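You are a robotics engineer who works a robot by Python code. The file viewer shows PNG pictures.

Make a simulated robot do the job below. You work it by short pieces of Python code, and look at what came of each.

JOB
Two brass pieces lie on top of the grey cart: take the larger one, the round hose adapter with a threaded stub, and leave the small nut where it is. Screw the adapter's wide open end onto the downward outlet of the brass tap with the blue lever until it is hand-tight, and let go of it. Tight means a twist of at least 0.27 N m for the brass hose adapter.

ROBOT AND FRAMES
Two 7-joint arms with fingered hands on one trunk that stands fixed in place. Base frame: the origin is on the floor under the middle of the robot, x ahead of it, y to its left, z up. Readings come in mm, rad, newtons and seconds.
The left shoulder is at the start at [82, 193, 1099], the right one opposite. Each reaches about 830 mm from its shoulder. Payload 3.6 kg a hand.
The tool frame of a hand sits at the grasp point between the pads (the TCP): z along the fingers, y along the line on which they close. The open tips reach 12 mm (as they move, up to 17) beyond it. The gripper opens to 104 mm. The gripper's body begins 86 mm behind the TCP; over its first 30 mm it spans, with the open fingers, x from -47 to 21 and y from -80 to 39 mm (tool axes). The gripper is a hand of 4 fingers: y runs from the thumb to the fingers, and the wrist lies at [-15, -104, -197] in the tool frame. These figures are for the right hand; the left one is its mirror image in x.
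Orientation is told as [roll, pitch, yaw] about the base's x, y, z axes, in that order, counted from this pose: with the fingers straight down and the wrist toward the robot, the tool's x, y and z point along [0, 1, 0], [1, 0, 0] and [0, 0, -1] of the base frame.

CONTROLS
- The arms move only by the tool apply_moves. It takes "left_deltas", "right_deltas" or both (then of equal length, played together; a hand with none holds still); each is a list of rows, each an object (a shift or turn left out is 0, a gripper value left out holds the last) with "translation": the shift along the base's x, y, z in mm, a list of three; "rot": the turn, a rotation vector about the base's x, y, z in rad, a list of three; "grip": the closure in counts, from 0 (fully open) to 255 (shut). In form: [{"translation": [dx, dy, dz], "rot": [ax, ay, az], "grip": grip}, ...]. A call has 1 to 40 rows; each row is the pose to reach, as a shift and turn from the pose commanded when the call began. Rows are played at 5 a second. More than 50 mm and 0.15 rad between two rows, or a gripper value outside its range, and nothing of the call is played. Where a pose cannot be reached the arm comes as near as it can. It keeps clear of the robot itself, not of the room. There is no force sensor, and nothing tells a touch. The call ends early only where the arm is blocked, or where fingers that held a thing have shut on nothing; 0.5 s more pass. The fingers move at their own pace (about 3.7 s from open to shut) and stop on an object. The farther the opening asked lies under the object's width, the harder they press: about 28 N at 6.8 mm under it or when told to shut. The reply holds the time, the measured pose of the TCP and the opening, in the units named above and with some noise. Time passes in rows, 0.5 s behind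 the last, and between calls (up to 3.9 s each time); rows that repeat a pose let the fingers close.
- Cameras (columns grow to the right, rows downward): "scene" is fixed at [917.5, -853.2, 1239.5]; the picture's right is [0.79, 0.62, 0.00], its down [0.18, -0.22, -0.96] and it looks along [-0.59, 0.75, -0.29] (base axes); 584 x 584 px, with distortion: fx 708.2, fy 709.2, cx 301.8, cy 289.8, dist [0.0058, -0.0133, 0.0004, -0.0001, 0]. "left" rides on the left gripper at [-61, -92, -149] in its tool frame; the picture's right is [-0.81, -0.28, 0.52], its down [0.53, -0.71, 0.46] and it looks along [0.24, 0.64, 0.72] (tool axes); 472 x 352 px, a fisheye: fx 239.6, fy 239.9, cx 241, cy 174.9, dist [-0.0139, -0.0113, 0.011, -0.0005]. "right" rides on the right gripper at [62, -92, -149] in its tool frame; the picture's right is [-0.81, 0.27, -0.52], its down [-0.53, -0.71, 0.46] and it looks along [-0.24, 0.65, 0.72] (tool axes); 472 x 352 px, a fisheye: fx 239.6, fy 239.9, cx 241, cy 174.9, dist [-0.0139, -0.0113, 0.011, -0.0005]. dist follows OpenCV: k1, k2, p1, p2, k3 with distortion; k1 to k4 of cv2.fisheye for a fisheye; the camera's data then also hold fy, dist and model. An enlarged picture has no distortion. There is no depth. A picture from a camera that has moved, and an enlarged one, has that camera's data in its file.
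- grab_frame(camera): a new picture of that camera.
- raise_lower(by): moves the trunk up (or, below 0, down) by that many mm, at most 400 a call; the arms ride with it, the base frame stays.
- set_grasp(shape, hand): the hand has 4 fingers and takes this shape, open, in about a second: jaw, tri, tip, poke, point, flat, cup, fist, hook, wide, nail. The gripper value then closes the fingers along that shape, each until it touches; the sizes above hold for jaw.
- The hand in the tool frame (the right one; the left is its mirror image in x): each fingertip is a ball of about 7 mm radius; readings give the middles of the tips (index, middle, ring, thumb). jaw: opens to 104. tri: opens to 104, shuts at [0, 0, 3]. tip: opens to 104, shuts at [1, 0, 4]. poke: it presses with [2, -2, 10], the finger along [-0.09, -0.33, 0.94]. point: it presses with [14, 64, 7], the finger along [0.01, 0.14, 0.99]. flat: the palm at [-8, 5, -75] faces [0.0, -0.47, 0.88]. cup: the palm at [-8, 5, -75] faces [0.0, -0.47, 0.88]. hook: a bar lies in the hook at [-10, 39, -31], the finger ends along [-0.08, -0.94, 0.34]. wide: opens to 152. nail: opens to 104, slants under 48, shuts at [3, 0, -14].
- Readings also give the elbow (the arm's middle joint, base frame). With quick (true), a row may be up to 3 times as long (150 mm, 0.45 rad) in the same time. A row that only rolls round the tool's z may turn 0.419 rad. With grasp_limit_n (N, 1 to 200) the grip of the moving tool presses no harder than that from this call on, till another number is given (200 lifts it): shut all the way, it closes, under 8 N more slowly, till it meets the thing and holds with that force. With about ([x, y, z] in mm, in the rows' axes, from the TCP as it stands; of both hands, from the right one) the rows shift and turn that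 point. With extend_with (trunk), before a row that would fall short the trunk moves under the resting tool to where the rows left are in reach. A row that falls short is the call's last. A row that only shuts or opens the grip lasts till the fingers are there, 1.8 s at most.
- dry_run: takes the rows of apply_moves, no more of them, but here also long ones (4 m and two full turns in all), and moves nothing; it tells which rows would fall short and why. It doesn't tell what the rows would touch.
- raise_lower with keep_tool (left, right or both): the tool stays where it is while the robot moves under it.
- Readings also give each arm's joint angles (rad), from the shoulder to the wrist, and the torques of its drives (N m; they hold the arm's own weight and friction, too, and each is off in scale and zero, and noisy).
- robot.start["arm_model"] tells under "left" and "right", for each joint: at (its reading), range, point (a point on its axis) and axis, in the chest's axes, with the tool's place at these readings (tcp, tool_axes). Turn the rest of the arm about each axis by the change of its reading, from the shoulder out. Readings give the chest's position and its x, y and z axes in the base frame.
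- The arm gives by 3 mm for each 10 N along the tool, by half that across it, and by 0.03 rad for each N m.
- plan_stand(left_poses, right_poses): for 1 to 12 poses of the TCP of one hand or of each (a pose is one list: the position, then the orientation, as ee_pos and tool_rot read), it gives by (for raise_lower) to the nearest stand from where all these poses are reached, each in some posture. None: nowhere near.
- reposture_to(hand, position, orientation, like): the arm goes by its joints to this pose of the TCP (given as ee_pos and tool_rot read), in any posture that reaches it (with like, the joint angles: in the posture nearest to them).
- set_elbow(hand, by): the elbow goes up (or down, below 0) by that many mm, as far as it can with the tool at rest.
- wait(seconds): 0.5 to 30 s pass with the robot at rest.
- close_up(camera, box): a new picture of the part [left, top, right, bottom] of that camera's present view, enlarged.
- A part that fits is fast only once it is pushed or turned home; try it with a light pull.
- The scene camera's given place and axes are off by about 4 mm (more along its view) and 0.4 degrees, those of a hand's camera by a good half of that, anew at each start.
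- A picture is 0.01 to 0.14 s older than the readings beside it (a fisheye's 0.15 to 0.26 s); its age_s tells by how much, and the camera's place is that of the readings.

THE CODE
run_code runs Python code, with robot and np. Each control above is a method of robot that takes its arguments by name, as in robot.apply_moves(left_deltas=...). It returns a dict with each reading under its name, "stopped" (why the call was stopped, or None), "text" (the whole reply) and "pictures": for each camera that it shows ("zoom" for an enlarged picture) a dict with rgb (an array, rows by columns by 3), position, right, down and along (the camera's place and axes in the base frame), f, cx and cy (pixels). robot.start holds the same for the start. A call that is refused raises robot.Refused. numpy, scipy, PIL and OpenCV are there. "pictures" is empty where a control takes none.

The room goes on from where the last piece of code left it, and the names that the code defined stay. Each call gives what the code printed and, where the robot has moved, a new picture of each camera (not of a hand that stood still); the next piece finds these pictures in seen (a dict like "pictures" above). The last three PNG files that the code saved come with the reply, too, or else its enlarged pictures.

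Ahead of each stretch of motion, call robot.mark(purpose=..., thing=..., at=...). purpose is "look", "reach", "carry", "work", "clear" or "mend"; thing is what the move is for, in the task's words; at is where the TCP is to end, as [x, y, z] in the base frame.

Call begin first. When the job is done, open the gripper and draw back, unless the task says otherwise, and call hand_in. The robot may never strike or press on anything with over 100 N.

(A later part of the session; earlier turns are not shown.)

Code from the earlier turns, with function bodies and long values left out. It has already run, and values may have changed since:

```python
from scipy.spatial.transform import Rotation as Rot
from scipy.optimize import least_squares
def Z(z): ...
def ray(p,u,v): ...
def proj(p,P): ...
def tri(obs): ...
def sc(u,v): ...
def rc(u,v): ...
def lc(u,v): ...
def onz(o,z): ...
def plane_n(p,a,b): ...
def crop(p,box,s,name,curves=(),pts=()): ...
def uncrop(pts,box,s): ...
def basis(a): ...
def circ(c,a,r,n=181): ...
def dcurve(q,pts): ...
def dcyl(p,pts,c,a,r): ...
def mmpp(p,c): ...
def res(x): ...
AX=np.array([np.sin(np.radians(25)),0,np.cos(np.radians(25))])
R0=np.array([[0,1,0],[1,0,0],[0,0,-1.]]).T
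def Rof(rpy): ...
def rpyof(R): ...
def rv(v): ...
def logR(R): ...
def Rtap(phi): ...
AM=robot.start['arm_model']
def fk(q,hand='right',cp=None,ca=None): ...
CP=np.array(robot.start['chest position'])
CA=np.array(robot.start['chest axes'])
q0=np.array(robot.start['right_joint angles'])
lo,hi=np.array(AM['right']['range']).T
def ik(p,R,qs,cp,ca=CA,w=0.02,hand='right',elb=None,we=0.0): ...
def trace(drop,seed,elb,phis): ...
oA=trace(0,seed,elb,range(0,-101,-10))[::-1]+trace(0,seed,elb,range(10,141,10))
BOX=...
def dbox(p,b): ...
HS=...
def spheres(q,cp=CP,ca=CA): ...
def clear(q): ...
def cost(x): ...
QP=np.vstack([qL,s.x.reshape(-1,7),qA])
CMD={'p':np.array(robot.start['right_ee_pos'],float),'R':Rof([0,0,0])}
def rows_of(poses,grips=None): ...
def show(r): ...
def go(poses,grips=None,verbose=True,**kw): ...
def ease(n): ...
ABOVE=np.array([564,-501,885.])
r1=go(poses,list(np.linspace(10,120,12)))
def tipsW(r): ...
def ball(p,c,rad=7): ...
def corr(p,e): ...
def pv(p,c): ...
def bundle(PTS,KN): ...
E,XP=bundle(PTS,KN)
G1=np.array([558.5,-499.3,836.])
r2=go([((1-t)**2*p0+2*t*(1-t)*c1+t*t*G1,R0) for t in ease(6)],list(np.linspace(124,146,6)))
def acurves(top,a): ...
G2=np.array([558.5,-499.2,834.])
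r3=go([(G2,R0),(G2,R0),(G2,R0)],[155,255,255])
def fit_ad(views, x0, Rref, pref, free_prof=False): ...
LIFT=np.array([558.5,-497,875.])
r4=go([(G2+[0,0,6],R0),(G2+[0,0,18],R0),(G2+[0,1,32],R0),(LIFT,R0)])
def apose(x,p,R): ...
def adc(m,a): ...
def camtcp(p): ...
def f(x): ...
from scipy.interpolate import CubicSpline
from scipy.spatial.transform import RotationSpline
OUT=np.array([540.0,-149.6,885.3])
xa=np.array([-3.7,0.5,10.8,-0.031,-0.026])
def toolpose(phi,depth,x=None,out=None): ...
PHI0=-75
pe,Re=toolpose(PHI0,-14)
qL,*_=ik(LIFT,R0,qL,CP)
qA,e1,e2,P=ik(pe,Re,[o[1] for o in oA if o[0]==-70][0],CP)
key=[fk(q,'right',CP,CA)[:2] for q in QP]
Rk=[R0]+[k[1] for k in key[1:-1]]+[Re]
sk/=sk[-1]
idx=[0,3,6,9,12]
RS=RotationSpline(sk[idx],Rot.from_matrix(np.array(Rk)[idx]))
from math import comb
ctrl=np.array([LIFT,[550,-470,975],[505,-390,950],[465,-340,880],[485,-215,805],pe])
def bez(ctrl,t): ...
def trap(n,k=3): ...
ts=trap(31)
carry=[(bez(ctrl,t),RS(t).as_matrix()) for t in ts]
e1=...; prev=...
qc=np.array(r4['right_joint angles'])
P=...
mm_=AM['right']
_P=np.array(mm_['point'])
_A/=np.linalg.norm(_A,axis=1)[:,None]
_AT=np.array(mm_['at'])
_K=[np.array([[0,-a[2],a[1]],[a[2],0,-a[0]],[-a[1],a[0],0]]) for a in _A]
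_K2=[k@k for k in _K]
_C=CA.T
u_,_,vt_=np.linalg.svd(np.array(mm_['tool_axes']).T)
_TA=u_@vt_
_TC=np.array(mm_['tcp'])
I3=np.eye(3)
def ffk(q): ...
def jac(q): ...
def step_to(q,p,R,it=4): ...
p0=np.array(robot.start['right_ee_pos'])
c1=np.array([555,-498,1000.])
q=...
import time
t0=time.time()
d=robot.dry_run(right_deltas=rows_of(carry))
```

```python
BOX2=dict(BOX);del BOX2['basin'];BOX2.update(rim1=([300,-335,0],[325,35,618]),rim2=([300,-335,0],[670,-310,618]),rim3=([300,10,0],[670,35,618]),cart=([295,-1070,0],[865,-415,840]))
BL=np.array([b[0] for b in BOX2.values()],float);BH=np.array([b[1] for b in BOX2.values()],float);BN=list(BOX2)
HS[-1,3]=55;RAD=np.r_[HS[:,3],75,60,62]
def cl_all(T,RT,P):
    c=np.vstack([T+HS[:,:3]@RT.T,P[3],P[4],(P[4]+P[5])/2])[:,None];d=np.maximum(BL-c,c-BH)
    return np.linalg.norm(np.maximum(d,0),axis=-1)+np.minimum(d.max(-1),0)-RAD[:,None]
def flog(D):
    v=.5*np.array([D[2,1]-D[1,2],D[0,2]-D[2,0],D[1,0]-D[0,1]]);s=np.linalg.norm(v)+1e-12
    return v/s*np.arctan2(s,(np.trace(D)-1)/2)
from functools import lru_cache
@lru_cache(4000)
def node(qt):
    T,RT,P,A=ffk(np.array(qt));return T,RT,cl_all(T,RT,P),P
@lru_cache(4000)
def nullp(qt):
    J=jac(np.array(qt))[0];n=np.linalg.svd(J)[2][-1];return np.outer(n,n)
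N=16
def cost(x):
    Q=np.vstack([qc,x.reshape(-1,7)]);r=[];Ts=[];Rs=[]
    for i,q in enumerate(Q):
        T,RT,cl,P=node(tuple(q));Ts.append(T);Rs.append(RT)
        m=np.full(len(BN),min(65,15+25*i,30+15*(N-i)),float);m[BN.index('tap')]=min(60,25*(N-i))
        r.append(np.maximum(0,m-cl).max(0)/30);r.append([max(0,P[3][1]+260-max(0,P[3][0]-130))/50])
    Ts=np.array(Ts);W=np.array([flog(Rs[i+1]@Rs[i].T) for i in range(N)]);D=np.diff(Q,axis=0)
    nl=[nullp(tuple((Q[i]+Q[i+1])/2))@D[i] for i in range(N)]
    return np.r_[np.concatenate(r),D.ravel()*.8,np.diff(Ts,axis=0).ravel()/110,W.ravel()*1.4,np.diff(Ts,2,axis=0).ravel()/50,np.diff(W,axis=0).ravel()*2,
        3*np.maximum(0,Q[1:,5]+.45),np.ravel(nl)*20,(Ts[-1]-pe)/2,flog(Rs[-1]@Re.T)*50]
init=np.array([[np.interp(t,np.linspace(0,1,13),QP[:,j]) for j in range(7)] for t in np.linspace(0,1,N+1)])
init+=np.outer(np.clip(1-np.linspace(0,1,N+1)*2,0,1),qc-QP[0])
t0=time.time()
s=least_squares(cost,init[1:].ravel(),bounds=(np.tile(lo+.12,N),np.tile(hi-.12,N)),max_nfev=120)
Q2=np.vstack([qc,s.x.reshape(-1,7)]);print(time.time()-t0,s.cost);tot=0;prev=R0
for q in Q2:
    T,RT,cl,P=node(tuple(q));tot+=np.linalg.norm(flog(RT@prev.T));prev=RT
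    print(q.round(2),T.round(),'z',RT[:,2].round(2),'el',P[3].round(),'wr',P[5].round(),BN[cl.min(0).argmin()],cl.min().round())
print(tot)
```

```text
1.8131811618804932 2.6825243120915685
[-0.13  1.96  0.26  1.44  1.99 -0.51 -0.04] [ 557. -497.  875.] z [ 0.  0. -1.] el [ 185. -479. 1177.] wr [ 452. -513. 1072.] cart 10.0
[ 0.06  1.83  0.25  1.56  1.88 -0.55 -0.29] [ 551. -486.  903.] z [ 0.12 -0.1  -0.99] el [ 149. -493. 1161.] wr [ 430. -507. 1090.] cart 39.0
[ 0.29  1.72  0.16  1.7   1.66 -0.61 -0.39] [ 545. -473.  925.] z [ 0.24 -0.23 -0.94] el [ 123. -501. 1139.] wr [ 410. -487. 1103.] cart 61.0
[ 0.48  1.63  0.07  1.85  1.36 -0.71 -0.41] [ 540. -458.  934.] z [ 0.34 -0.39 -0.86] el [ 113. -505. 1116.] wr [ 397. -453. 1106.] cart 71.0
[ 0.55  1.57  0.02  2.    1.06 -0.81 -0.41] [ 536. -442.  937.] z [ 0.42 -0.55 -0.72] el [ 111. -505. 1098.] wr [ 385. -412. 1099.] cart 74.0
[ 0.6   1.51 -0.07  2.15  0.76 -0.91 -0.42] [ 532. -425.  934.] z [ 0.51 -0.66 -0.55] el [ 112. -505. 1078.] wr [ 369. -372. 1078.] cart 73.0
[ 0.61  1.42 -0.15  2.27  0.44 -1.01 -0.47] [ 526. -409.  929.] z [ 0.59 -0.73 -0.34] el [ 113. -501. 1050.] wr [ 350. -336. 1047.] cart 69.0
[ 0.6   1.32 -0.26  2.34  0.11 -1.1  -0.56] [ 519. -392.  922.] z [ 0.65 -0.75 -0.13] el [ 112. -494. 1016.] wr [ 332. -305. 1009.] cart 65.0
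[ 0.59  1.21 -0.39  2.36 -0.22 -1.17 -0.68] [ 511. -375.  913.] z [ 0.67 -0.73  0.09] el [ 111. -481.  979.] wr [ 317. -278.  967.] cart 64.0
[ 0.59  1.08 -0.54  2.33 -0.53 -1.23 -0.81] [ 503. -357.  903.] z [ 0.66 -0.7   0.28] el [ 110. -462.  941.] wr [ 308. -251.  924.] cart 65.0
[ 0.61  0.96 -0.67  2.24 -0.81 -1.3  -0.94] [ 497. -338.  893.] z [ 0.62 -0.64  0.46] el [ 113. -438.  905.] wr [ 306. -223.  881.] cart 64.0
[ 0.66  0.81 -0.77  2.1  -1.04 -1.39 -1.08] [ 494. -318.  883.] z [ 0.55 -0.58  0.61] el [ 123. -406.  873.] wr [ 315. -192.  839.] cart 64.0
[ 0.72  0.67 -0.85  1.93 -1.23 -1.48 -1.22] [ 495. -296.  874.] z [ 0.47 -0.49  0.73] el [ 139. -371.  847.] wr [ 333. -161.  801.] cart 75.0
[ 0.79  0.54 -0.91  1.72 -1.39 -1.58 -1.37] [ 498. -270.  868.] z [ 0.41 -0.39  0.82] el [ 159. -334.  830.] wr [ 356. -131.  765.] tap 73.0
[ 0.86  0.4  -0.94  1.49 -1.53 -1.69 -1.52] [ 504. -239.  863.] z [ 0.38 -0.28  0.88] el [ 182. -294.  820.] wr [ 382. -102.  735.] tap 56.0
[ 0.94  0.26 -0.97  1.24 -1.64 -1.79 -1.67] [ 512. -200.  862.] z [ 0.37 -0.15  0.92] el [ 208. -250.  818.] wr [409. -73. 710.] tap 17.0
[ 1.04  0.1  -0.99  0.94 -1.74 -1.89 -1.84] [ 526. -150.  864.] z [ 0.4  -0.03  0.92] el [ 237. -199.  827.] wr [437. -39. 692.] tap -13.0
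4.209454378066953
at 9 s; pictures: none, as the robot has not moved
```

```python
Tk=np.array([ffk(q)[0] for q in Q2]);Rk=np.array([ffk(q)[1] for q in Q2]);Tk[0]=LIFT;Rk[0]=R0;Tk[-1]=pe;Rk[-1]=Re
sk=np.r_[0,np.cumsum([np.linalg.norm(logR(Rk[i+1]@Rk[i].T)) for i in range(N)])];sk/=sk[-1]
idx=[0,2,4,7,10,13,16];RS=RotationSpline(sk[idx],Rot.from_matrix(Rk[idx]))
Tk2=Tk.copy();Tk2[12]-=AX*3;Tk2[13]-=AX*7;Tk2[14]-=AX*11;Tk2[15]=Tk2[15]-AX*13+[0,8,0];Tk2[14]+=[0,3,0]
TS=CubicSpline(sk,Tk2,bc_type=('natural',(1,AX*420+np.array([0,450,0]))))
ts=trap(33);carry=[(TS(t),RS(t).as_matrix()) for t in ts]
def sim(q,poses,prev=None,pr=True,sub=4):
    prev=prev or (CMD['p'],CMD['R']);q=np.array(q)
    for (p,R) in poses:
        w=logR(R@prev[1].T)
        for k in range(1,sub+1): q,e=step_to(q,prev[0]+(p-prev[0])*k/sub,rv(w*k/sub)@prev[1])
        T,RT,cl,P=node(tuple(q));cl=cl.copy();cl[:3,BN.index('tap')]=999
        if pr: print(p.round(),round(np.linalg.norm(p-prev[0])),round(np.linalg.norm(w),3),q.round(2),round(e,1),P[3].round(),BN[cl.min(0).argmin()],cl.min().round(),((R@xa[:3]+p-OUT)@np.stack(basis(AX),1)).round())
        prev=(p,R)
    return q
stroke=[toolpose(f,3) for f in (-75,-40,-5,30,60,90,110)]
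sim(qc,carry+stroke,sub=8)
d=robot.dry_run(right_deltas=rows_of(carry+stroke));print(d['text'])
```

```text
[ 558. -496.  878.] 4 0.035 [-0.11  1.96  0.26  1.45  1.97 -0.51 -0.06] 0.0 [ 182. -480. 1178.] cart 14.0 [  24. -350.   -8.]
[ 556. -493.  885.] 8 0.07 [-0.06  1.93  0.24  1.49  1.93 -0.51 -0.1 ] 0.0 [ 174. -483. 1177.] cart 20.0 [  20. -348.   -2.]
[ 553. -489.  896.] 11 0.106 [ 0.02  1.89  0.22  1.54  1.88 -0.51 -0.17] 0.0 [ 160. -488. 1173.] cart 31.0 [  13. -344.    6.]
[ 549. -483.  908.] 15 0.141 [ 0.13  1.83  0.19  1.6   1.81 -0.54 -0.27] 0.0 [ 144. -494. 1163.] cart 44.0 [   6. -339.   17.]
[ 546. -477.  920.] 13 0.138 [ 0.24  1.77  0.15  1.66  1.74 -0.57 -0.36] 0.0 [ 130. -499. 1151.] cart 55.0 [  -1. -332.   27.]
[ 544. -469.  928.] 11 0.135 [ 0.36  1.72  0.09  1.72  1.64 -0.6  -0.41] 0.0 [ 121. -501. 1142.] cart 64.0 [  -7. -326.   34.]
[ 541. -462.  933.] 9 0.137 [ 0.46  1.71  0.02  1.8   1.51 -0.62 -0.42] 0.0 [ 116. -502. 1139.] cart 69.0 [ -10. -318.   39.]
[ 539. -454.  935.] 9 0.141 [ 0.51  1.73 -0.04  1.88  1.36 -0.61 -0.38] 0.0 [ 114. -502. 1144.] cart 72.0 [ -13. -311.   41.]
[ 537. -446.  937.] 8 0.144 [ 0.52  1.74 -0.06  1.96  1.17 -0.63 -0.31] 0.0 [ 114. -501. 1148.] cart 74.0 [ -16. -304.   43.]
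[ 535. -438.  936.] 8 0.144 [ 0.5   1.73 -0.06  2.04  0.97 -0.67 -0.25] 0.0 [ 114. -502. 1144.] cart 74.0 [ -18. -296.   43.]
[ 533. -429.  935.] 9 0.142 [ 0.46  1.7  -0.03  2.11  0.79 -0.74 -0.22] 0.0 [ 115. -503. 1136.] cart 74.0 [ -19. -288.   42.]
[ 530. -421.  933.] 9 0.14 [ 0.37  1.69  0.03  2.18  0.61 -0.8  -0.2 ] 0.0 [ 118. -503. 1129.] cart 72.0 [ -21. -279.   40.]
[ 527. -412.  930.] 10 0.139 [ 0.23  1.71  0.1   2.25  0.41 -0.86 -0.13] 0.0 [ 125. -502. 1132.] cart 70.0 [ -23. -270.   38.]
[ 523. -403.  927.] 10 0.139 [ 0.07  1.76  0.16  2.3   0.22 -0.93 -0.05] 0.0 [ 138. -499. 1141.] cart 68.0 [ -25. -260.   34.]
[ 519. -393.  923.] 11 0.139 [-0.1   1.83  0.22  2.34  0.03 -1.04  0.02] 0.0 [ 158. -493. 1149.] cart 66.0 [ -27. -251.   30.]
[ 515. -383.  918.] 12 0.14 [-0.26  1.92  0.26  2.36 -0.11 -1.2   0.08] 0.0 [ 186. -483. 1156.] cart 65.0 [ -29. -240.   25.]
[ 510. -373.  912.] 13 0.141 [-0.42  2.03  0.3   2.36 -0.22 -1.37  0.1 ] 0.0 [ 220. -469. 1156.] cart 64.0 [ -32. -229.   19.]
[ 506. -362.  906.] 13 0.141 [-0.58  2.15  0.33  2.35 -0.28 -1.56  0.09] 0.0 [ 255. -450. 1147.] cart 65.0 [ -34. -218.   13.]
[ 501. -351.  900.] 14 0.139 [-0.71  2.26  0.37  2.31 -0.29 -1.74  0.05] 0.0 [ 287. -428. 1131.] cart 67.0 [ -36. -207.    6.]
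[ 498. -340.  893.] 14 0.138 [-0.83  2.36  0.4   2.25 -0.27 -1.89  0.  ] 0.0 [ 313. -404. 1112.] cart 73.0 [ -37. -195.   -1.]
[ 495. -328.  888.] 13 0.138 [-0.96  2.41  0.49  2.18 -0.28 -2.01 -0.12] 0.0 [ 325. -391. 1083.] cart 79.0 [ -37. -182.   -7.]
[ 494. -316.  882.] 13 0.139 [-1.15  2.34  0.73  2.08 -0.42 -2.01 -0.39] 12.8 [ 306. -405. 1043.] cart 82.0 [ -36. -170.  -12.]
[ 494. -304.  876.] 14 0.14 [-1.15  2.4   0.73  1.95 -0.36 -2.01 -0.45] 43.7 [ 319. -390. 1041.] cart 74.0 [ -35. -157.  -18.]
[ 494. -292.  870.] 14 0.142 [-1.15  2.57  0.66  1.72 -0.2  -2.01 -0.42] 72.6 [ 347. -348. 1035.] tap 65.0 [ -32. -144.  -23.]
[ 494. -278.  864.] 15 0.142 [-1.15  2.57  0.69  1.65 -0.19 -2.01 -0.54] 98.7 [ 347. -348. 1036.] cart 55.0 [ -30. -130.  -28.]
[ 496. -263.  859.] 16 0.141 [-1.15  2.57  0.71  1.58 -0.19 -2.01 -0.67] 127.1 [ 348. -347. 1036.] cart 40.0 [ -26. -115.  -31.]
[ 498. -246.  855.] 18 0.14 [-1.15  2.57  0.74  1.52 -0.21 -2.01 -0.81] 156.7 [ 348. -347. 1037.] cart 31.0 [-23. -97. -34.]
[ 500. -226.  852.] 20 0.14 [-1.15  2.57  0.78  1.46 -0.24 -2.01 -0.96] 187.2 [ 349. -346. 1037.] cart 33.0 [-19. -77. -36.]
[ 503. -204.  850.] 23 0.14 [-1.15  2.57  0.83  1.4  -0.29 -2.01 -1.13] 216.8 [ 349. -345. 1038.] tap 23.0 [-15. -54. -37.]
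[ 512. -180.  852.] 25 0.14 [-1.15  2.57  0.89  1.36 -0.37 -2.01 -1.32] 241.4 [ 350. -344. 1040.] tap 6.0 [ -8. -31. -32.]
[ 520. -163.  856.] 19 0.105 [-1.15  2.57  0.95  1.34 -0.44 -2.01 -1.47] 254.9 [ 351. -343. 1041.] tap -7.0 [ -3. -14. -24.]
[ 525. -154.  861.] 12 0.07 [-1.15  2.57  0.99  1.34 -0.5  -2.01 -1.58] 261.1 [ 351. -343. 1042.] tap -15.0 [ -0.  -4. -17.]
[ 526. -150.  864.] 5 0.035 [-1.15  2.57  1.    1.33 -0.53 -2.01 -1.64] 263.3 [ 352. -343. 1042.] tap -18.0 [ -0.  -0. -14.]
[ 534. -150.  880.] 17 0.0 [-1.15  2.57  1.03  1.35 -0.55 -2.01 -1.67] 250.6 [ 352. -342. 1043.] tap -26.0 [-0.  0.  3.]
[ 534. -152.  879.] 2 0.611 [-1.15  2.57  0.88  1.66 -0.58 -2.01 -1.24] 152.1 [ 350. -345. 1039.] tap -15.0 [-0.  0.  3.]
[ 536. -153.  879.] 2 0.611 [-1.15  2.57  0.66  1.88 -0.81 -2.01 -0.82] 74.7 [ 347. -348. 1035.] tap -11.0 [-0.  0.  3.]
[ 538. -153.  878.] 2 0.611 [-1.15  2.57  0.53  1.79 -1.12 -1.85 -0.3 ] 39.3 [ 345. -351. 1034.] tap -16.0 [-0.  0.  3.]
[ 539. -152.  877.] 2 0.524 [-1.15  2.57  0.47  1.63 -1.41 -1.83  0.21] 35.3 [ 344. -352. 1033.] tap -17.0 [-0.  0.  3.]
[ 540. -150.  877.] 2 0.524 [-1.15  2.57  0.47  1.47 -1.68 -1.95  0.69] 58.2 [ 344. -352. 1033.] tap 0.0 [-0.  0.  3.]
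[ 540. -149.  877.] 1 0.349 [-1.15  2.57  0.56  1.42 -1.82 -2.01  0.97] 86.8 [ 345. -350. 1034.] tap 14.0 [-0.  0.  3.]
right hand would fall short: row 22, 23, 24, 25, 26, 27, 28, 29, 30, 31, 32, 33, 34, 35, 36, 37, 38, 39, 40 (row 22: joint 1, 6 at its end (1 is at the shoulder); short by 4.0 mm and 0.052 rad; another posture of the arm reaches the last pose; with extend_with the robot looks for a place from which the rows are in reach)
right fingertips at the last pose, as now bent (base frame): [[542.0, -131.0, 878.0], [527.0, -134.0, 886.0], [491.0, -165.0, 828.0], [547.0, -167.0, 877.0]]
at 9 s; pictures: scene
```

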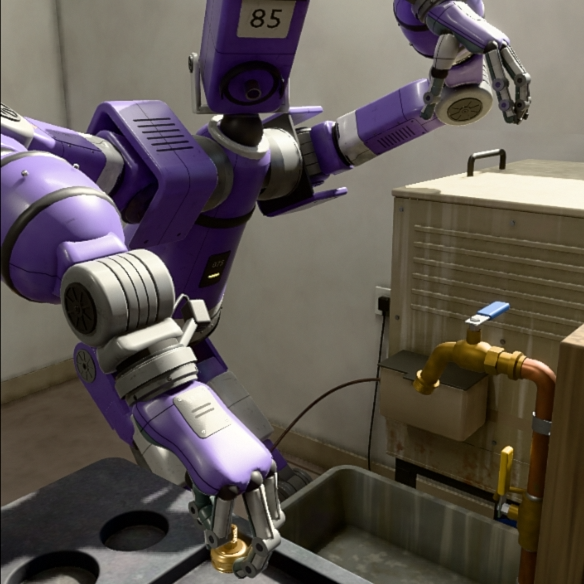

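```python
@lru_cache(4000)
def smin(qt):
    T,R,P,A=ffk(np.array(qt));J=np.cross(A[:4],P[5]-P[:4]).T/1000;return np.linalg.svd(J,compute_uv=False)[-1]
print([round(smin(tuple(q)),3) for q in Q2])
def make(Q):
    Tk=np.array([ffk(q)[0] for q in Q]);Rk=np.array([ffk(q)[1] for q in Q]);Tk[0]=LIFT;Rk[0]=R0;Tk[-1]=pe;Rk[-1]=Re
    sk=np.r_[0,np.cumsum([np.hypot(np.linalg.norm(logR(Rk[i+1]@Rk[i].T)),np.linalg.norm(Tk[i+1]-Tk[i])/500) for i in range(N)])];L=sk[-1];sk/=L
    RS=RotationSpline(sk,Rot.from_matrix(Rk))
    Tk[12]-=AX*3;Tk[13]-=AX*7;Tk[14]+=-AX*11+[0,3,0];Tk[15]+=-AX*13+[0,8,0]
    TS=CubicSpline(sk,Tk,bc_type=('natural',(1,AX*420+np.array([0,450,0]))))
    return [(TS(t),RS(t).as_matrix()) for t in trap(int(np.ceil(L/.146))+3)],L
cands={}
for sm in (.08,.11,.14):
    def cost2(x):
        Q=np.vstack([qc,x.reshape(-1,7)]);return np.r_[cost(x),[max(0,sm-smin(tuple(q)))*40 for q in Q[1:13]],[max(0,sm-smin(tuple(q)))*40 for q in (Q[1:13]+Q[:12])/2]]
    ini=Q2.copy();bump=np.interp(np.arange(N+1),[0,4,10,16],[0,1,.3,0]);ini[:,0]+=.5*bump;ini[:,2]-=.45*bump
    s=least_squares(cost2,ini[1:].ravel(),bounds=(np.tile(lo+.12,N),np.tile(hi-.12,N)),max_nfev=150)
    Q=np.vstack([qc,s.x.reshape(-1,7)]);c,L=make(Q);cands[sm]=(Q,c)
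    n=np.linalg.svd(jac(qc)[0])[2][-1]
    print(sm,s.cost,L,len(c),'top',np.max([p for p,R in c],0).round(),np.min([p for p,R in c],0).round())
    for k in (-.25,-.1,0,.1,.25): print('    ',k,sim(qc+k*n,c,pr=False).round(2))
    print(robot.dry_run(right_deltas=rows_of((c+[toolpose(f,3) for f in (-30,15,60,100)])[:40]))['text'][:250])
```

```text
[np.float64(0.111), np.float64(0.097), np.float64(0.065), np.float64(0.027), np.float64(0.005), np.float64(0.027), np.float64(0.056), np.float64(0.089), np.float64(0.125), np.float64(0.161), np.float64(0.188), np.float64(0.2), np.float64(0.196), np.float64(0.182), np.float64(0.162), np.float64(0.134), np.float64(0.098)]
0.08 3.5345802893711955 4.544341033561956 35 top [ 556. -150.  930.] [ 503. -494.  839.]
     -0.25 [-1.15  2.57  1.    1.33 -0.53 -2.01 -1.64]
     -0.1 [ 1.03  0.09 -0.96  0.94 -1.77 -1.87 -1.83]
     0 [ 1.03  0.09 -0.97  0.94 -1.76 -1.88 -1.84]
     0.1 [ 1.05  0.1  -1.02  0.94 -1.72 -1.9  -1.84]
     0.25 [-1.15  2.57  1.    1.33 -0.53 -2.01 -1.64]
right hand would fall short: row 31, 32, 33, 34, 35, 36, 37, 38, 39 (row 31: the arm would meet the robot's body; short by 2.0 mm and 0.768 rad; another posture of the arm reaches the last pose; with extend_with the robot looks for a place from which
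0.11 2.972940986919678 4.501319250610814 34 top [ 557. -150.  947.] [ 499. -496.  844.]
     -0.25 [ 1.    0.07 -0.9   0.94 -1.83 -1.84 -1.83]
     -0.1 [ 1.02  0.08 -0.95  0.94 -1.78 -1.87 -1.83]
     0 [ 1.04  0.09 -0.99  0.94 -1.74 -1.89 -1.84]
     0.1 [ 1.06  0.11 -1.04  0.94 -1.7  -1.91 -1.84]
     0.25 [ 0.91 -0.03 -0.61  0.93 -2.1  -1.7  -1.77]
right hand would fall short: row 29, 30, 31, 32, 33, 34, 35, 36, 37, 38 (row 29: the arm would meet the robot's body; short by 2.0 mm and 0.593 rad; another posture of the arm reaches the last pose; with extend_with the robot looks for a place from w
0.14 3.572902894724881 4.577410137578409 35 top [ 558. -150.  973.] [ 486. -496.  860.]
     -0.25 [ 1.    0.06 -0.88  0.94 -1.85 -1.83 -1.82]
     -0.1 [ 1.01  0.07 -0.91  0.94 -1.82 -1.85 -1.83]
     0 [ 1.03  0.09 -0.98  0.94 -1.75 -1.88 -1.84]
     0.1 [ 1.06  0.11 -1.05  0.94 -1.69 -1.91 -1.84]
     0.25 [ 1.1   0.13 -1.15  0.94 -1.6  -1.96 -1.85]
right hand would fall short: row 29, 30, 31, 32, 33, 34, 35, 36, 37, 38, 39 (row 29: joint 2, 6 at its end (1 is at the shoulder); short by 8.0 mm and 2.81 rad; another posture of the arm reaches the last pose; with extend_with the robot looks for a
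at 9 s; pictures: scene
```

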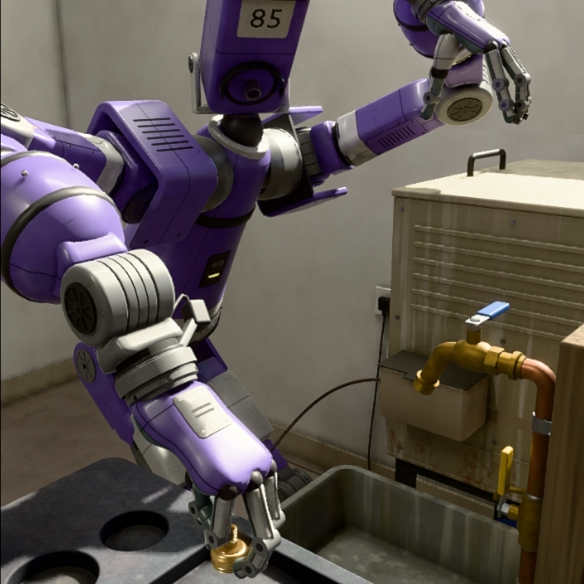

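```python
for sm in (.11,.14):
    print(sm)
    for q in cands[sm][0]:
        T,RT,cl,P=node(tuple(q));print(q.round(2),T.round(),'z',RT[:,2].round(2),'el',P[3].round(),'wr',P[5].round(),round(smin(tuple(q)),3))
sim(qc,cands[.11][1]);
```

```text
] 0.11
[ 0.73  1.85 -0.5   2.32  0.44 -0.62 -0.59] [ 502. -403.  931.] z [ 0.8  -0.56 -0.23] el [  96. -497. 1174.] wr [ 320. -360. 1054.] 0.112
[ 0.66  1.65 -0.49  2.38  0.14 -0.86 -0.72] [ 505. -381.  919.] z [ 0.85 -0.53 -0.03] el [ 107. -505. 1113.] wr [ 310. -325. 1013.] 0.109
[ 0.64  1.39 -0.55  2.39 -0.16 -1.07 -0.95] [ 506. -358.  906.] z [ 0.85 -0.5   0.17] el [ 112. -498. 1030.] wr [ 302. -289.  965.] 0.134
[ 0.64  1.16 -0.67  2.34 -0.51 -1.2  -1.13] [ 504. -335.  893.] z [ 0.8  -0.47  0.37] el [ 115. -472.  960.] wr [ 297. -252.  914.] 0.172
[ 0.65  0.98 -0.79  2.2  -0.86 -1.27 -1.23] [ 501. -314.  880.] z [ 0.73 -0.41  0.55] el [ 118. -440.  910.] wr [ 299. -220.  859.] 0.197
[ 0.7   0.79 -0.88  2.01 -1.14 -1.37 -1.33] [ 501. -291.  869.] z [ 0.63 -0.35  0.69] el [ 130. -400.  869.] wr [ 313. -185.  808.] 0.2
[ 0.76  0.62 -0.94  1.78 -1.35 -1.49 -1.43] [ 503. -266.  861.] z [ 0.53 -0.28  0.8 ] el [ 150. -356.  840.] wr [ 338. -149.  765.] 0.187
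[ 0.84  0.45 -0.97  1.53 -1.51 -1.63 -1.56] [ 507. -236.  856.] z [ 0.46 -0.2   0.87] el [ 175. -308.  823.] wr [ 368. -114.  730.] 0.165
[ 0.93  0.28 -0.99  1.26 -1.64 -1.76 -1.69] [ 514. -199.  857.] z [ 0.41 -0.12  0.9 ] el [ 204. -257.  818.] wr [402. -78. 706.] 0.137
[ 1.04  0.1  -0.99  0.94 -1.74 -1.89 -1.84] [ 526. -150.  864.] z [ 0.4  -0.03  0.92] el [ 237. -199.  827.] wr [437. -39. 692.] 0.098
0.14
[-0.13  1.96  0.26  1.44  1.99 -0.51 -0.04] [ 557. -497.  875.] z [ 0.  0. -1.] el [ 185. -479. 1177.] wr [ 452. -513. 1072.] 0.111
[ 0.    2.25  0.02  1.63  1.65 -0.49  0.22] [ 547. -486.  903.] z [-0.08 -0.38 -0.92] el [ 213. -435. 1250.] wr [ 463. -440. 1105.] 0.14
[ 0.11  2.36 -0.08  1.81  1.34 -0.49  0.29] [ 533. -480.  927.] z [ 0.01 -0.61 -0.79] el [ 206. -415. 1283.] wr [ 442. -403. 1116.] 0.156
[ 0.24  2.35 -0.16  1.97  1.03 -0.5   0.26] [ 518. -477.  945.] z [ 0.18 -0.74 -0.65] el [ 179. -419. 1294.] wr [ 407. -389. 1118.] 0.154
[ 0.4   2.3  -0.28  2.11  0.76 -0.48  0.15] [ 504. -473.  960.] z [ 0.38 -0.77 -0.51] el [ 144. -431. 1293.] wr [ 369. -388. 1116.] 0.144
[ 0.55  2.25 -0.42  2.21  0.5  -0.44  0.02] [ 494. -468.  969.] z [ 0.57 -0.73 -0.37] el [ 112. -444. 1285.] wr [ 336. -393. 1109.] 0.138
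[ 0.71  2.14 -0.58  2.29  0.2  -0.47 -0.09] [ 489. -456.  973.] z [ 0.73 -0.65 -0.2 ] el [  84. -464. 1257.] wr [ 308. -393. 1088.] 0.139
[ 0.76  2.03 -0.67  2.36 -0.09 -0.63 -0.18] [ 492. -439.  972.] z [ 0.82 -0.58  0.  ] el [  82. -482. 1222.] wr [ 293. -377. 1054.] 0.142
[ 0.7   1.88 -0.68  2.39 -0.33 -0.83 -0.32] [ 496. -416.  967.] z [ 0.84 -0.5   0.21] el [  94. -496. 1180.] wr [ 286. -356. 1014.] 0.141
[ 0.61  1.69 -0.65  2.39 -0.51 -1.   -0.57] [ 498. -391.  960.] z [ 0.83 -0.41  0.38] el [ 104. -505. 1120.] wr [ 283. -331.  973.] 0.139
[ 0.6   1.46 -0.66  2.38 -0.64 -1.13 -0.91] [ 495. -365.  951.] z [ 0.79 -0.34  0.51] el [ 106. -501. 1047.] wr [ 282. -299.  938.] 0.151
[ 0.63  1.22 -0.74  2.32 -0.84 -1.25 -1.19] [ 490. -337.  938.] z [ 0.73 -0.29  0.62] el [ 110. -480.  975.] wr [ 284. -261.  898.] 0.179
[ 0.67  0.99 -0.84  2.2  -1.07 -1.36 -1.39] [ 488. -309.  923.] z [ 0.65 -0.25  0.72] el [ 120. -443.  914.] wr [ 294. -220.  853.] 0.199
[ 0.74  0.76 -0.91  1.99 -1.3  -1.48 -1.56] [ 490. -278.  907.] z [ 0.56 -0.21  0.8 ] el [ 139. -392.  864.] wr [ 320. -173.  807.] 0.2
[ 0.82  0.55 -0.96  1.71 -1.49 -1.61 -1.68] [ 498. -243.  892.] z [ 0.47 -0.17  0.86] el [ 166. -336.  833.] wr [ 355. -128.  764.] 0.182
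[ 0.91  0.34 -0.98  1.38 -1.64 -1.74 -1.78] [ 510. -202.  877.] z [ 0.42 -0.1   0.9 ] el [ 199. -274.  820.] wr [396. -84. 725.] 0.15
[ 1.04  0.1  -0.99  0.94 -1.74 -1.89 -1.84] [ 526. -150.  864.] z [ 0.4  -0.03  0.92] el [ 237. -199.  827.] wr [437. -39. 692.] 0.098
[ 557. -496.  878.] 4 0.036 [-0.11  1.97  0.25  1.46  1.97 -0.51 -0.05] 0.0 [ 185. -478. 1181.] cart 13.0 [  23. -350.   -9.]
[ 554. -493.  885.] 8 0.071 [-0.06  1.98  0.21  1.5   1.91 -0.52 -0.05] 0.0 [ 181. -477. 1187.] cart 20.0 [  18. -348.   -4.]
[ 549. -490.  894.] 11 0.107 [ 0.02  1.99  0.15  1.56  1.83 -0.52 -0.05] 0.0 [ 176. -476. 1197.] cart 29.0 [   9. -345.    3.]
[ 542. -485.  906.] 14 0.142 [ 0.1   2.02  0.09  1.63  1.74 -0.53 -0.06] 0.0 [ 169. -474. 1208.] cart 41.0 [  -1. -341.   12.]
[ 537. -480.  917.] 13 0.143 [ 0.18  2.04  0.04  1.7   1.66 -0.54 -0.1 ] 0.0 [ 163. -472. 1218.] cart 53.0 [ -11. -337.   20.]
[ 531. -475.  926.] 12 0.143 [ 0.24  2.05 -0.    1.76  1.59 -0.54 -0.15] 0.0 [ 156. -470. 1226.] cart 62.0 [ -19. -333.   27.]
[ 525. -470.  933.] 11 0.144 [ 0.3   2.07 -0.05  1.83  1.53 -0.54 -0.21] 0.0 [ 150. -468. 1233.] cart 70.0 [ -27. -328.   32.]
[ 520. -465.  939.] 9 0.144 [ 0.35  2.08 -0.09  1.88  1.48 -0.53 -0.28] 0.0 [ 142. -467. 1239.] cart 76.0 [ -34. -323.   36.]
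[ 515. -460.  943.] 8 0.144 [ 0.41  2.09 -0.14  1.94  1.43 -0.52 -0.36] 0.0 [ 135. -467. 1243.] cart 80.0 [ -40. -318.   39.]
[ 510. -454.  946.] 8 0.144 [ 0.46  2.09 -0.19  2.    1.37 -0.49 -0.44] 0.0 [ 127. -466. 1246.] cart 83.0 [ -44. -312.   40.]
[ 506. -448.  947.] 7 0.144 [ 0.51  2.1  -0.25  2.05  1.29 -0.45 -0.5 ] 0.0 [ 119. -466. 1248.] cart 83.0 [ -48. -306.   41.]
[ 503. -442.  947.] 7 0.145 [ 0.56  2.09 -0.3   2.11  1.17 -0.43 -0.53] 0.0 [ 111. -468. 1246.] cart 82.0 [ -51. -299.   40.]
[ 500. -434.  945.] 8 0.145 [ 0.62  2.06 -0.36  2.16  1.01 -0.42 -0.55] 0.0 [ 103. -474. 1237.] cart 79.0 [ -51. -290.   38.]
[ 499. -425.  942.] 9 0.144 [ 0.68  2.   -0.42  2.21  0.83 -0.45 -0.57] 0.0 [  96. -482. 1221.] cart 75.0 [ -51. -281.   36.]
[ 500. -415.  937.] 12 0.143 [ 0.73  1.93 -0.48  2.27  0.64 -0.52 -0.58] 0.0 [  93. -490. 1198.] cart 70.0 [ -48. -270.   33.]
[ 502. -403.  931.] 13 0.143 [ 0.74  1.84 -0.5   2.32  0.44 -0.63 -0.6 ] 0.0 [  95. -498. 1173.] cart 66.0 [ -44. -257.   29.]
[ 504. -390.  924.] 14 0.142 [ 0.71  1.74 -0.51  2.36  0.26 -0.76 -0.65] 0.0 [ 102. -503. 1141.] cart 64.0 [ -40. -244.   25.]
[ 505. -377.  917.] 15 0.142 [ 0.66  1.61 -0.5   2.39  0.1  -0.9  -0.76] 0.0 [ 108. -506. 1099.] cart 64.0 [ -36. -231.   20.]
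[ 506. -364.  909.] 15 0.142 [ 0.64  1.46 -0.53  2.4  -0.08 -1.02 -0.89] 0.0 [ 111. -502. 1051.] cart 66.0 [ -32. -217.   14.]
[ 506. -350.  901.] 16 0.142 [ 0.64  1.31 -0.59  2.38 -0.27 -1.12 -1.02] 0.0 [ 113. -490. 1004.] cart 62.0 [ -30. -203.    8.]
[ 504. -337.  894.] 16 0.142 [ 0.64  1.17 -0.66  2.34 -0.48 -1.2  -1.12] 0.0 [ 115. -474.  964.] cart 62.0 [ -29. -189.    1.]
[ 502. -324.  886.] 15 0.143 [ 0.64  1.06 -0.73  2.28 -0.69 -1.24 -1.18] 0.0 [ 116. -456.  932.] cart 64.0 [ -28. -176.   -6.]
[ 501. -312.  879.] 15 0.142 [ 0.65  0.96 -0.8   2.19 -0.89 -1.28 -1.23] 0.0 [ 118. -437.  906.] cart 61.0 [ -27. -163.  -13.]
[ 500. -299.  871.] 15 0.143 [ 0.67  0.86 -0.85  2.08 -1.05 -1.33 -1.28] 0.0 [ 124. -415.  882.] cart 61.0 [ -25. -150.  -20.]
[ 499. -287.  864.] 15 0.143 [ 0.7   0.76 -0.89  1.96 -1.19 -1.4  -1.34] 0.0 [ 132. -392.  862.] cart 68.0 [ -23. -138.  -26.]
[ 499. -273.  857.] 15 0.143 [ 0.73  0.67 -0.93  1.83 -1.31 -1.46 -1.39] 0.0 [ 142. -368.  845.] cart 77.0 [ -21. -124.  -32.]
[ 500. -259.  852.] 16 0.142 [ 0.77  0.57 -0.95  1.7  -1.4  -1.53 -1.44] 0.0 [ 153. -342.  833.] rim1 76.0 [ -18. -109.  -36.]
[ 502. -242.  848.] 18 0.142 [ 0.81  0.48 -0.97  1.57 -1.49 -1.6  -1.5 ] 0.0 [ 166. -316.  823.] rim1 60.0 [-15. -92. -39.]
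[ 503. -222.  844.] 20 0.141 [ 0.85  0.39 -0.98  1.42 -1.56 -1.67 -1.57] 0.0 [ 179. -288.  817.] rim1 50.0 [-13. -72. -42.]
[ 506. -200.  844.] 22 0.14 [ 0.89  0.29 -0.99  1.27 -1.63 -1.75 -1.63] 0.0 [ 194. -260.  814.] rim1 47.0 [-10. -51. -41.]
[ 513. -178.  848.] 24 0.138 [ 0.95  0.2  -0.99  1.13 -1.68 -1.81 -1.71] 0.0 [ 212. -232.  816.] cbox 45.0 [ -5. -28. -34.]
[ 521. -163.  855.] 19 0.102 [ 1.    0.14 -0.99  1.02 -1.71 -1.85 -1.77] 0.0 [ 225. -213.  821.] cbox 32.0 [ -2. -13. -24.]
[ 525. -154.  861.] 11 0.068 [ 1.02  0.11 -0.99  0.96 -1.73 -1.87 -1.81] 0.0 [ 234. -203.  825.] cbox 26.0 [ -0.  -4. -17.]
[ 526. -150.  864.] 5 0.034 [ 1.04  0.09 -0.99  0.94 -1.74 -1.89 -1.84] 0.0 [ 237. -199.  827.] cbox 24.0 [ -0.   0. -14.]
at 9 s; pictures: none, as the robot has not moved
```

```python
def rows_of(poses,grips=None):
    rows=[];pw=np.zeros(3)
    for i,(p,R) in enumerate(poses):
        w=logR(R@CMD['R'].T);n=np.linalg.norm(w)
        if n>1e-6:
            w2=w-2*np.pi*w/n
            if np.linalg.norm(w2-pw)<np.linalg.norm(w-pw): w=w2
        pw=w
        d={'translation':[float(v) for v in np.array(p)-CMD['p']],'rot':[float(v) for v in w]}
        if grips is not None and grips[i] is not None: d['grip']=int(round(grips[i]))
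        rows.append(d)
    return rows
for sm in (.11,.14):
    c=cands[sm][1];rows=rows_of((c+[toolpose(f,3) for f in (-60,-25,10,45,80,105)])[:40])
    W=np.array([r['rot'] for r in rows]);print(np.linalg.norm(W,axis=1).round(2),np.linalg.norm(np.diff(W,axis=0),axis=1).round(3))
    print(robot.dry_run(right_deltas=rows)['text'][:350])
```

```text
[0.04 0.11 0.21 0.36 0.5  0.64 0.78 0.93 1.07 1.21 1.36 1.5  1.64 1.78 1.92 2.05 2.18 2.29 2.4  2.5  2.6  2.69 2.78 2.85 2.92 2.99 3.05 3.11 3.17 3.23 3.28
 3.32 3.35 3.37 3.32 3.2  3.08 2.96 2.86 2.8 ] [0.071 0.107 0.142 0.143 0.143 0.144 0.144 0.144 0.145 0.145 0.145 0.146 0.145 0.145 0.148 0.15  0.154 0.159 0.164 0.17  0.175 0.179 0.188 0.195 0.199 0.203
 0.207 0.21  0.212 0.212 0.16  0.108 0.054 0.435 0.982 0.943 0.91  0.884 0.62 ]
every row is in reach
right fingertips at the last pose, as now bent (base frame): [[544.0, -132.0, 878.0], [529.0, -133.0, 885.0], [490.0, -163.0, 829.0], [545.0, -168.0, 877.0]]
[0.04 0.11 0.21 0.35 0.49 0.63 0.77 0.9  1.03 1.17 1.3  1.44 1.58 1.71 1.85 1.99 2.12 2.25 2.37 2.49 2.61 2.72 2.81 2.9  2.97 3.03 3.07 3.12 3.16 3.2  3.25
 3.29 3.33 3.35 3.37 3.32 3.2  3.08 2.96 2.86] [0.071 0.107 0.141 0.14  0.142 0.143 0.142 0.142 0.142 0.143 0.143 0.143 0.144 0.145 0.144 0.146 0.148 0.15  0.153 0.154 0.16  0.17  0.179 0.188 0.196 0.204
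 0.207 0.209 0.211 0.212 0.21  0.157 0.106 0.053 0.435 0.982 0.943 0.91  0.884]
every row is in reach
right fingertips at the last pose, as now bent (base frame): [[550.0, -137.0, 875.0], [536.0, -131.0, 882.0], [487.0, -153.0, 830.0], [538.0, -170.0, 881.0]]
at 9 s; pictures: scene
```

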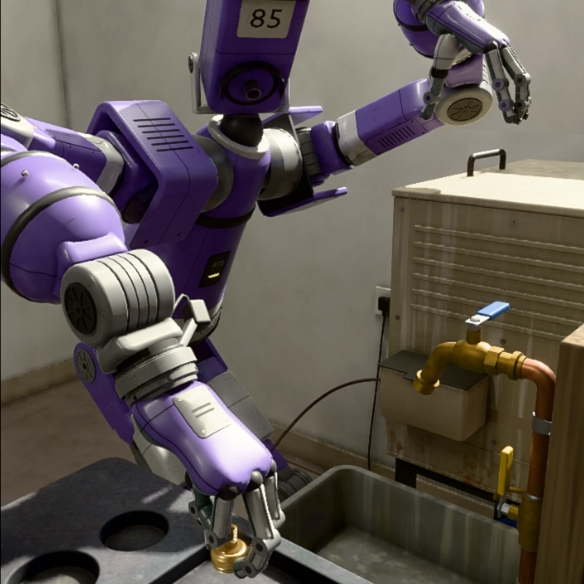

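```python
carry=cands[.11][1]
robot.mark(purpose='carry',thing='brass hose adapter',at=[float(v) for v in toolpose(PHI0,0)[0]])
try:
    r5=go(carry)
except robot.Refused as e:
    print('refused',e)
    r5=go(carry[:14]);r5=go(carry[14:24]) if r5['stopped'] is None else r5
    if r5['stopped'] is None and r5['right_joint angles'][1]<1.3: r5=go(carry[24:])
print(r5['text'][-500:],pe)
t1=robot.close_up(camera='right',box=[185,180,295,290])
t2=robot.close_up(camera='scene',box=[365,350,462,447])
t3=robot.close_up(camera='left',box=[360,180,424,244])
```

```text
STOPPED time: 16.1
left_ee_pos: [494.3, 14.7, 1196.4]
left_tool_rot: [0.0, -0.001, 0.002]
left_opening: 103.7
left_shape: jaw
left_fingertips: [[-6.2, 57.8, 3.6], [11.1, 58.7, 4.2], [27.7, 60.2, -0.2], [0.1, -58.9, 2.1]]
left_joint angles: [2.525, 0.305, -1.047, 1.609, 1.314, -2.011, 1.18]
left_joint torques: [13.68, 1.04, 4.74, -1.54, -0.65, 0.25, 0.09]
left_elbow: [359.9, 259.4, 1225.6]
right_ee_pos: [526.1, -149.4, 864.7]
right_tool_rot: [2.754, 0.134, -1.342]
right_opening: 3.8
right_shape: tri
right_fingertips: [[8.7, 9.9, 2.8], [-8.2, 6.2, 2.4], [-24.8, -6.9, -57.0], [-0.2, -6.2, 1.9]]
right_joint angles: [1.031, 0.089, -0.969, 0.935, -1.765, -1.878, -1.833]
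right_joint torques: [9.19, -1.54, 2.01, 5.55, -0.86, -0.14, -0.01]
right_elbow: [236.9, -196.6, 826.5]
right joints allow a turn about the tool's z of: [3.316, -0.349]
trunk travel left (down, up): [-330.0, 206.0]
chest position: [65.2, -0.6, 1109.7]
chest axes: [[0.8414, 0.0, -0.5404], [0.0, 1.0, 0.0], [0.5404, 0.0001, 0.8414]]
stopped in row 34 (right hand): the held thing left the tool; the commanded pose is now the measured one
t 16.1 stopped stopped in row 34 (right hand): the held thing left the tool; the commanded pose is now the measured one
  right_ee_pos [526.1, -149.4, 864.7]
  right_tool_rot [2.754, 0.134, -1.342]
  right_opening 3.8
  right_fingertips [[8.7, 9.9, 2.8], [-8.2, 6.2, 2.4], [-24.8, -6.9, -57.0], [-0.2, -6.2, 1.9]]
  right_joint angles [1.031, 0.089, -0.969, 0.935, -1.765, -1.878, -1.833]
  right_joint torques [9.19, -1.54, 2.01, 5.55, -0.86, -0.14, -0.01]
  right_elbow [236.9, -196.6, 826.5]
  chest position [65.2, -0.6, 1109.7]
t angles: [1.031, 0.089, -0.969, 0.935, -1.765, -1.878, -1.833]
right_joint torques: [9.19, -1.54, 2.01, 5.55, -0.86, -0.14, -0.01]
right_elbow: [236.9, -196.6, 826.5]
right joints allow a turn about the tool's z of: [3.316, -0.349]
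trunk travel left (down, up): [-330.0, 206.0]
chest position: [65.2, -0.6, 1109.7]
chest axes: [[0.8414, 0.0, -0.5404], [0.0, 1.0, 0.0], [0.5404, 0.0001, 0.8414]]
stopped in row 34 (right hand): the held thing left the tool; the commanded pose is now the measured one [ 526.352 -149.715  864.198]
at 16 s; pictures: scene, right, 076_zoom.png, 077_zoom.png, 078_zoom.png
```

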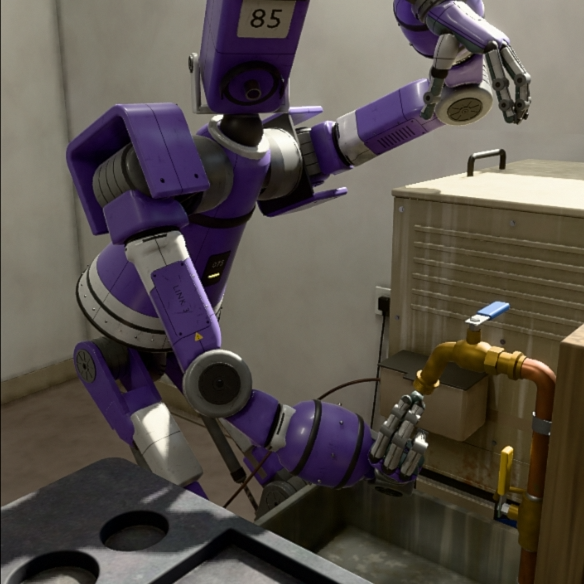

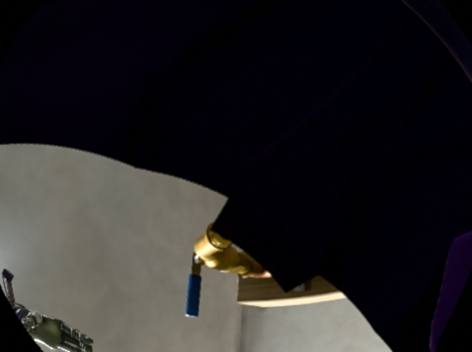

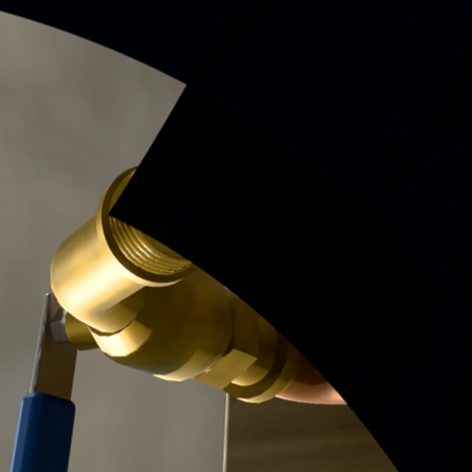

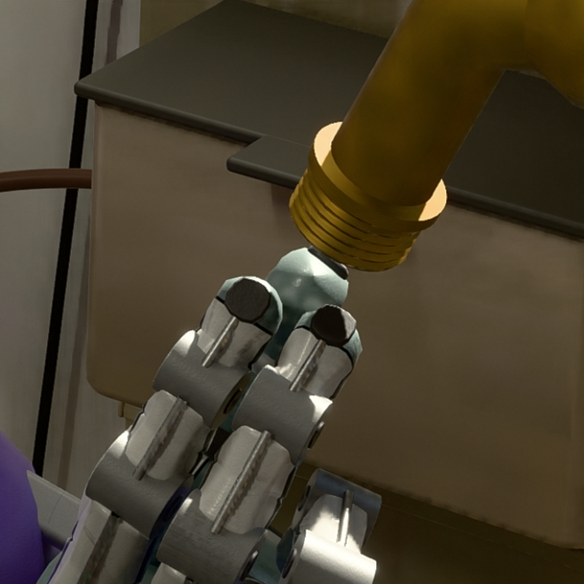

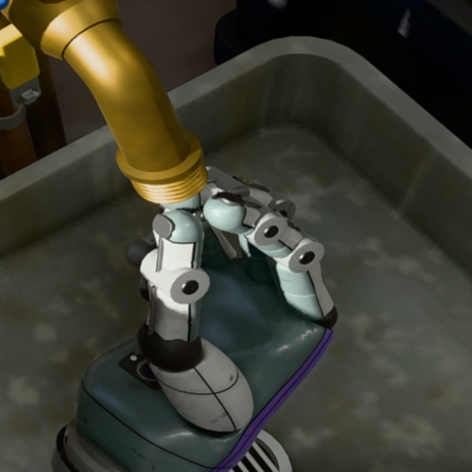

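```python
CMD['p']=np.array(r5['right_ee_pos']);CMD['R']=Rof(r5['right_tool_rot'])
t4=robot.close_up(camera='left',box=[310,170,472,340])
t5=robot.close_up(camera='scene',box=[240,340,540,584])
t6=robot.close_up(camera='left',box=[350,230,440,320])
```

```text
at 16 s; pictures: 080_zoom.png, 081_zoom.png, 082_zoom.png
```

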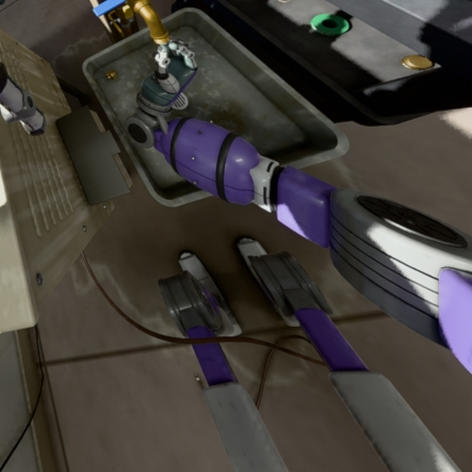

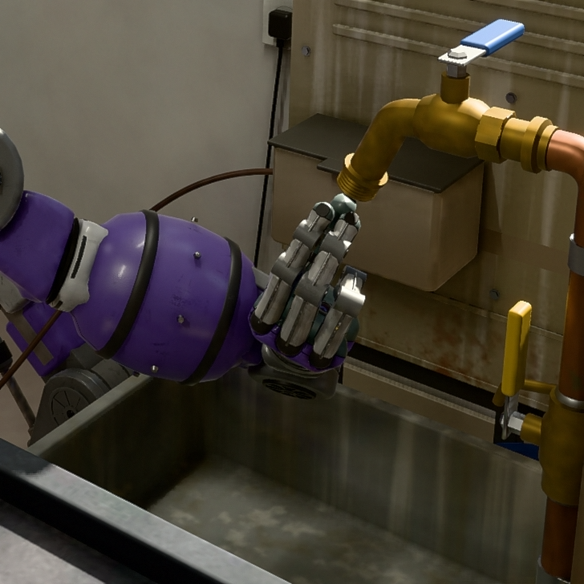

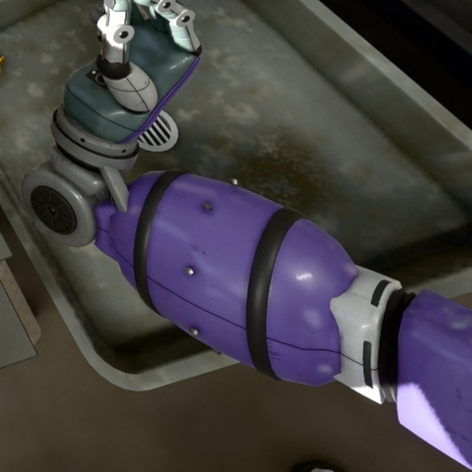

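```python
g=robot.grab_frame(camera='left')
t7=robot.close_up(camera='left',box=[315,210,385,280])
t8=robot.close_up(camera='left',box=[328,228,362,262])
print(t8['text'])
```

```text
7.35 times; it has an f, cx and cy of its own
at 16 s; pictures: 084_zoom.png, 085_zoom.png
```

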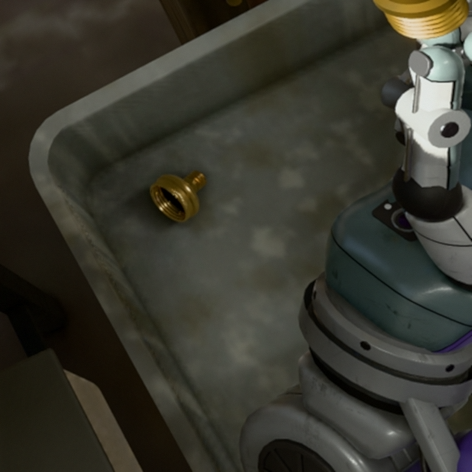

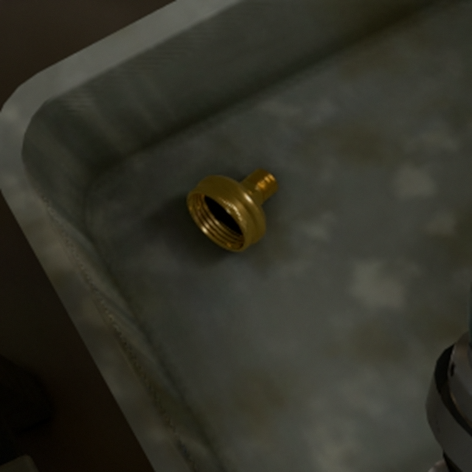

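```python
crop(Z(t8),(170,150,300,270),8,'a.png')
pl=corr(Z(t8),E['l'])
print('body',onz((pl,232,208),522),'stub',onz((pl,270,181),514))
print('floor corner',onz((pl,88,185),508),'floor far edge',onz((pl,300,82),508),onz((pl,460,3),508),'floor left edge',onz((pl,150,345),508),onz((pl,220,468),508))
print('rim inner',onz((pl,240,2),615),onz((pl,60,92),615),onz((pl,22,160),615),onz((pl,185,470),615))
def cc(o,k): return (corr(o[0],E[k]),o[1],o[2])
print('rim',tri([cc(rc(203,358),'r'),cc(lc(965,708),'l')]),tri([cc(rc(453,530),'r'),cc(lc(1225,533),'l')]),tri([cc(rc(275,835),'r'),cc(lc(1405,795),'l')]),tri([cc(sc(690,935),'s'),cc(lc(1100,997),'l')]))
crop(corr(Z(t2),E['s']),(150,100,470,420),3,'b.png',[ball(corr(Z(t2),E['s']),c) for c in tipsW(r5)]+[circ(OUT,AX,12.5)])
```

```text
body [613.617 -34.871 522.   ] stub [618.576 -53.844 514.   ]
floor corner [651.792  12.458 508.   ] floor far edge [650.323 -87.183 508.   ] [ 649.726 -158.556  508.   ] floor left edge [583.281  24.029 508.   ] [532.105  24.385 508.   ]
rim inner [655.316 -80.977 615.   ] [656.609  -4.271 615.   ] [639.887  22.144 615.   ] [519.591  26.22  615.   ]
rim (array([650.726,  21.139, 620.738]), [0.27, 0.27]) (array([ 653.736, -320.329,  617.144]), [0.08, 0.08]) (array([ 310.943, -322.108,  629.954]), [1.67, 1.67]) (array([311.675,  21.118, 617.476]), [1.15, 1.15])
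at 16 s; pictures: a.png, b.png
```

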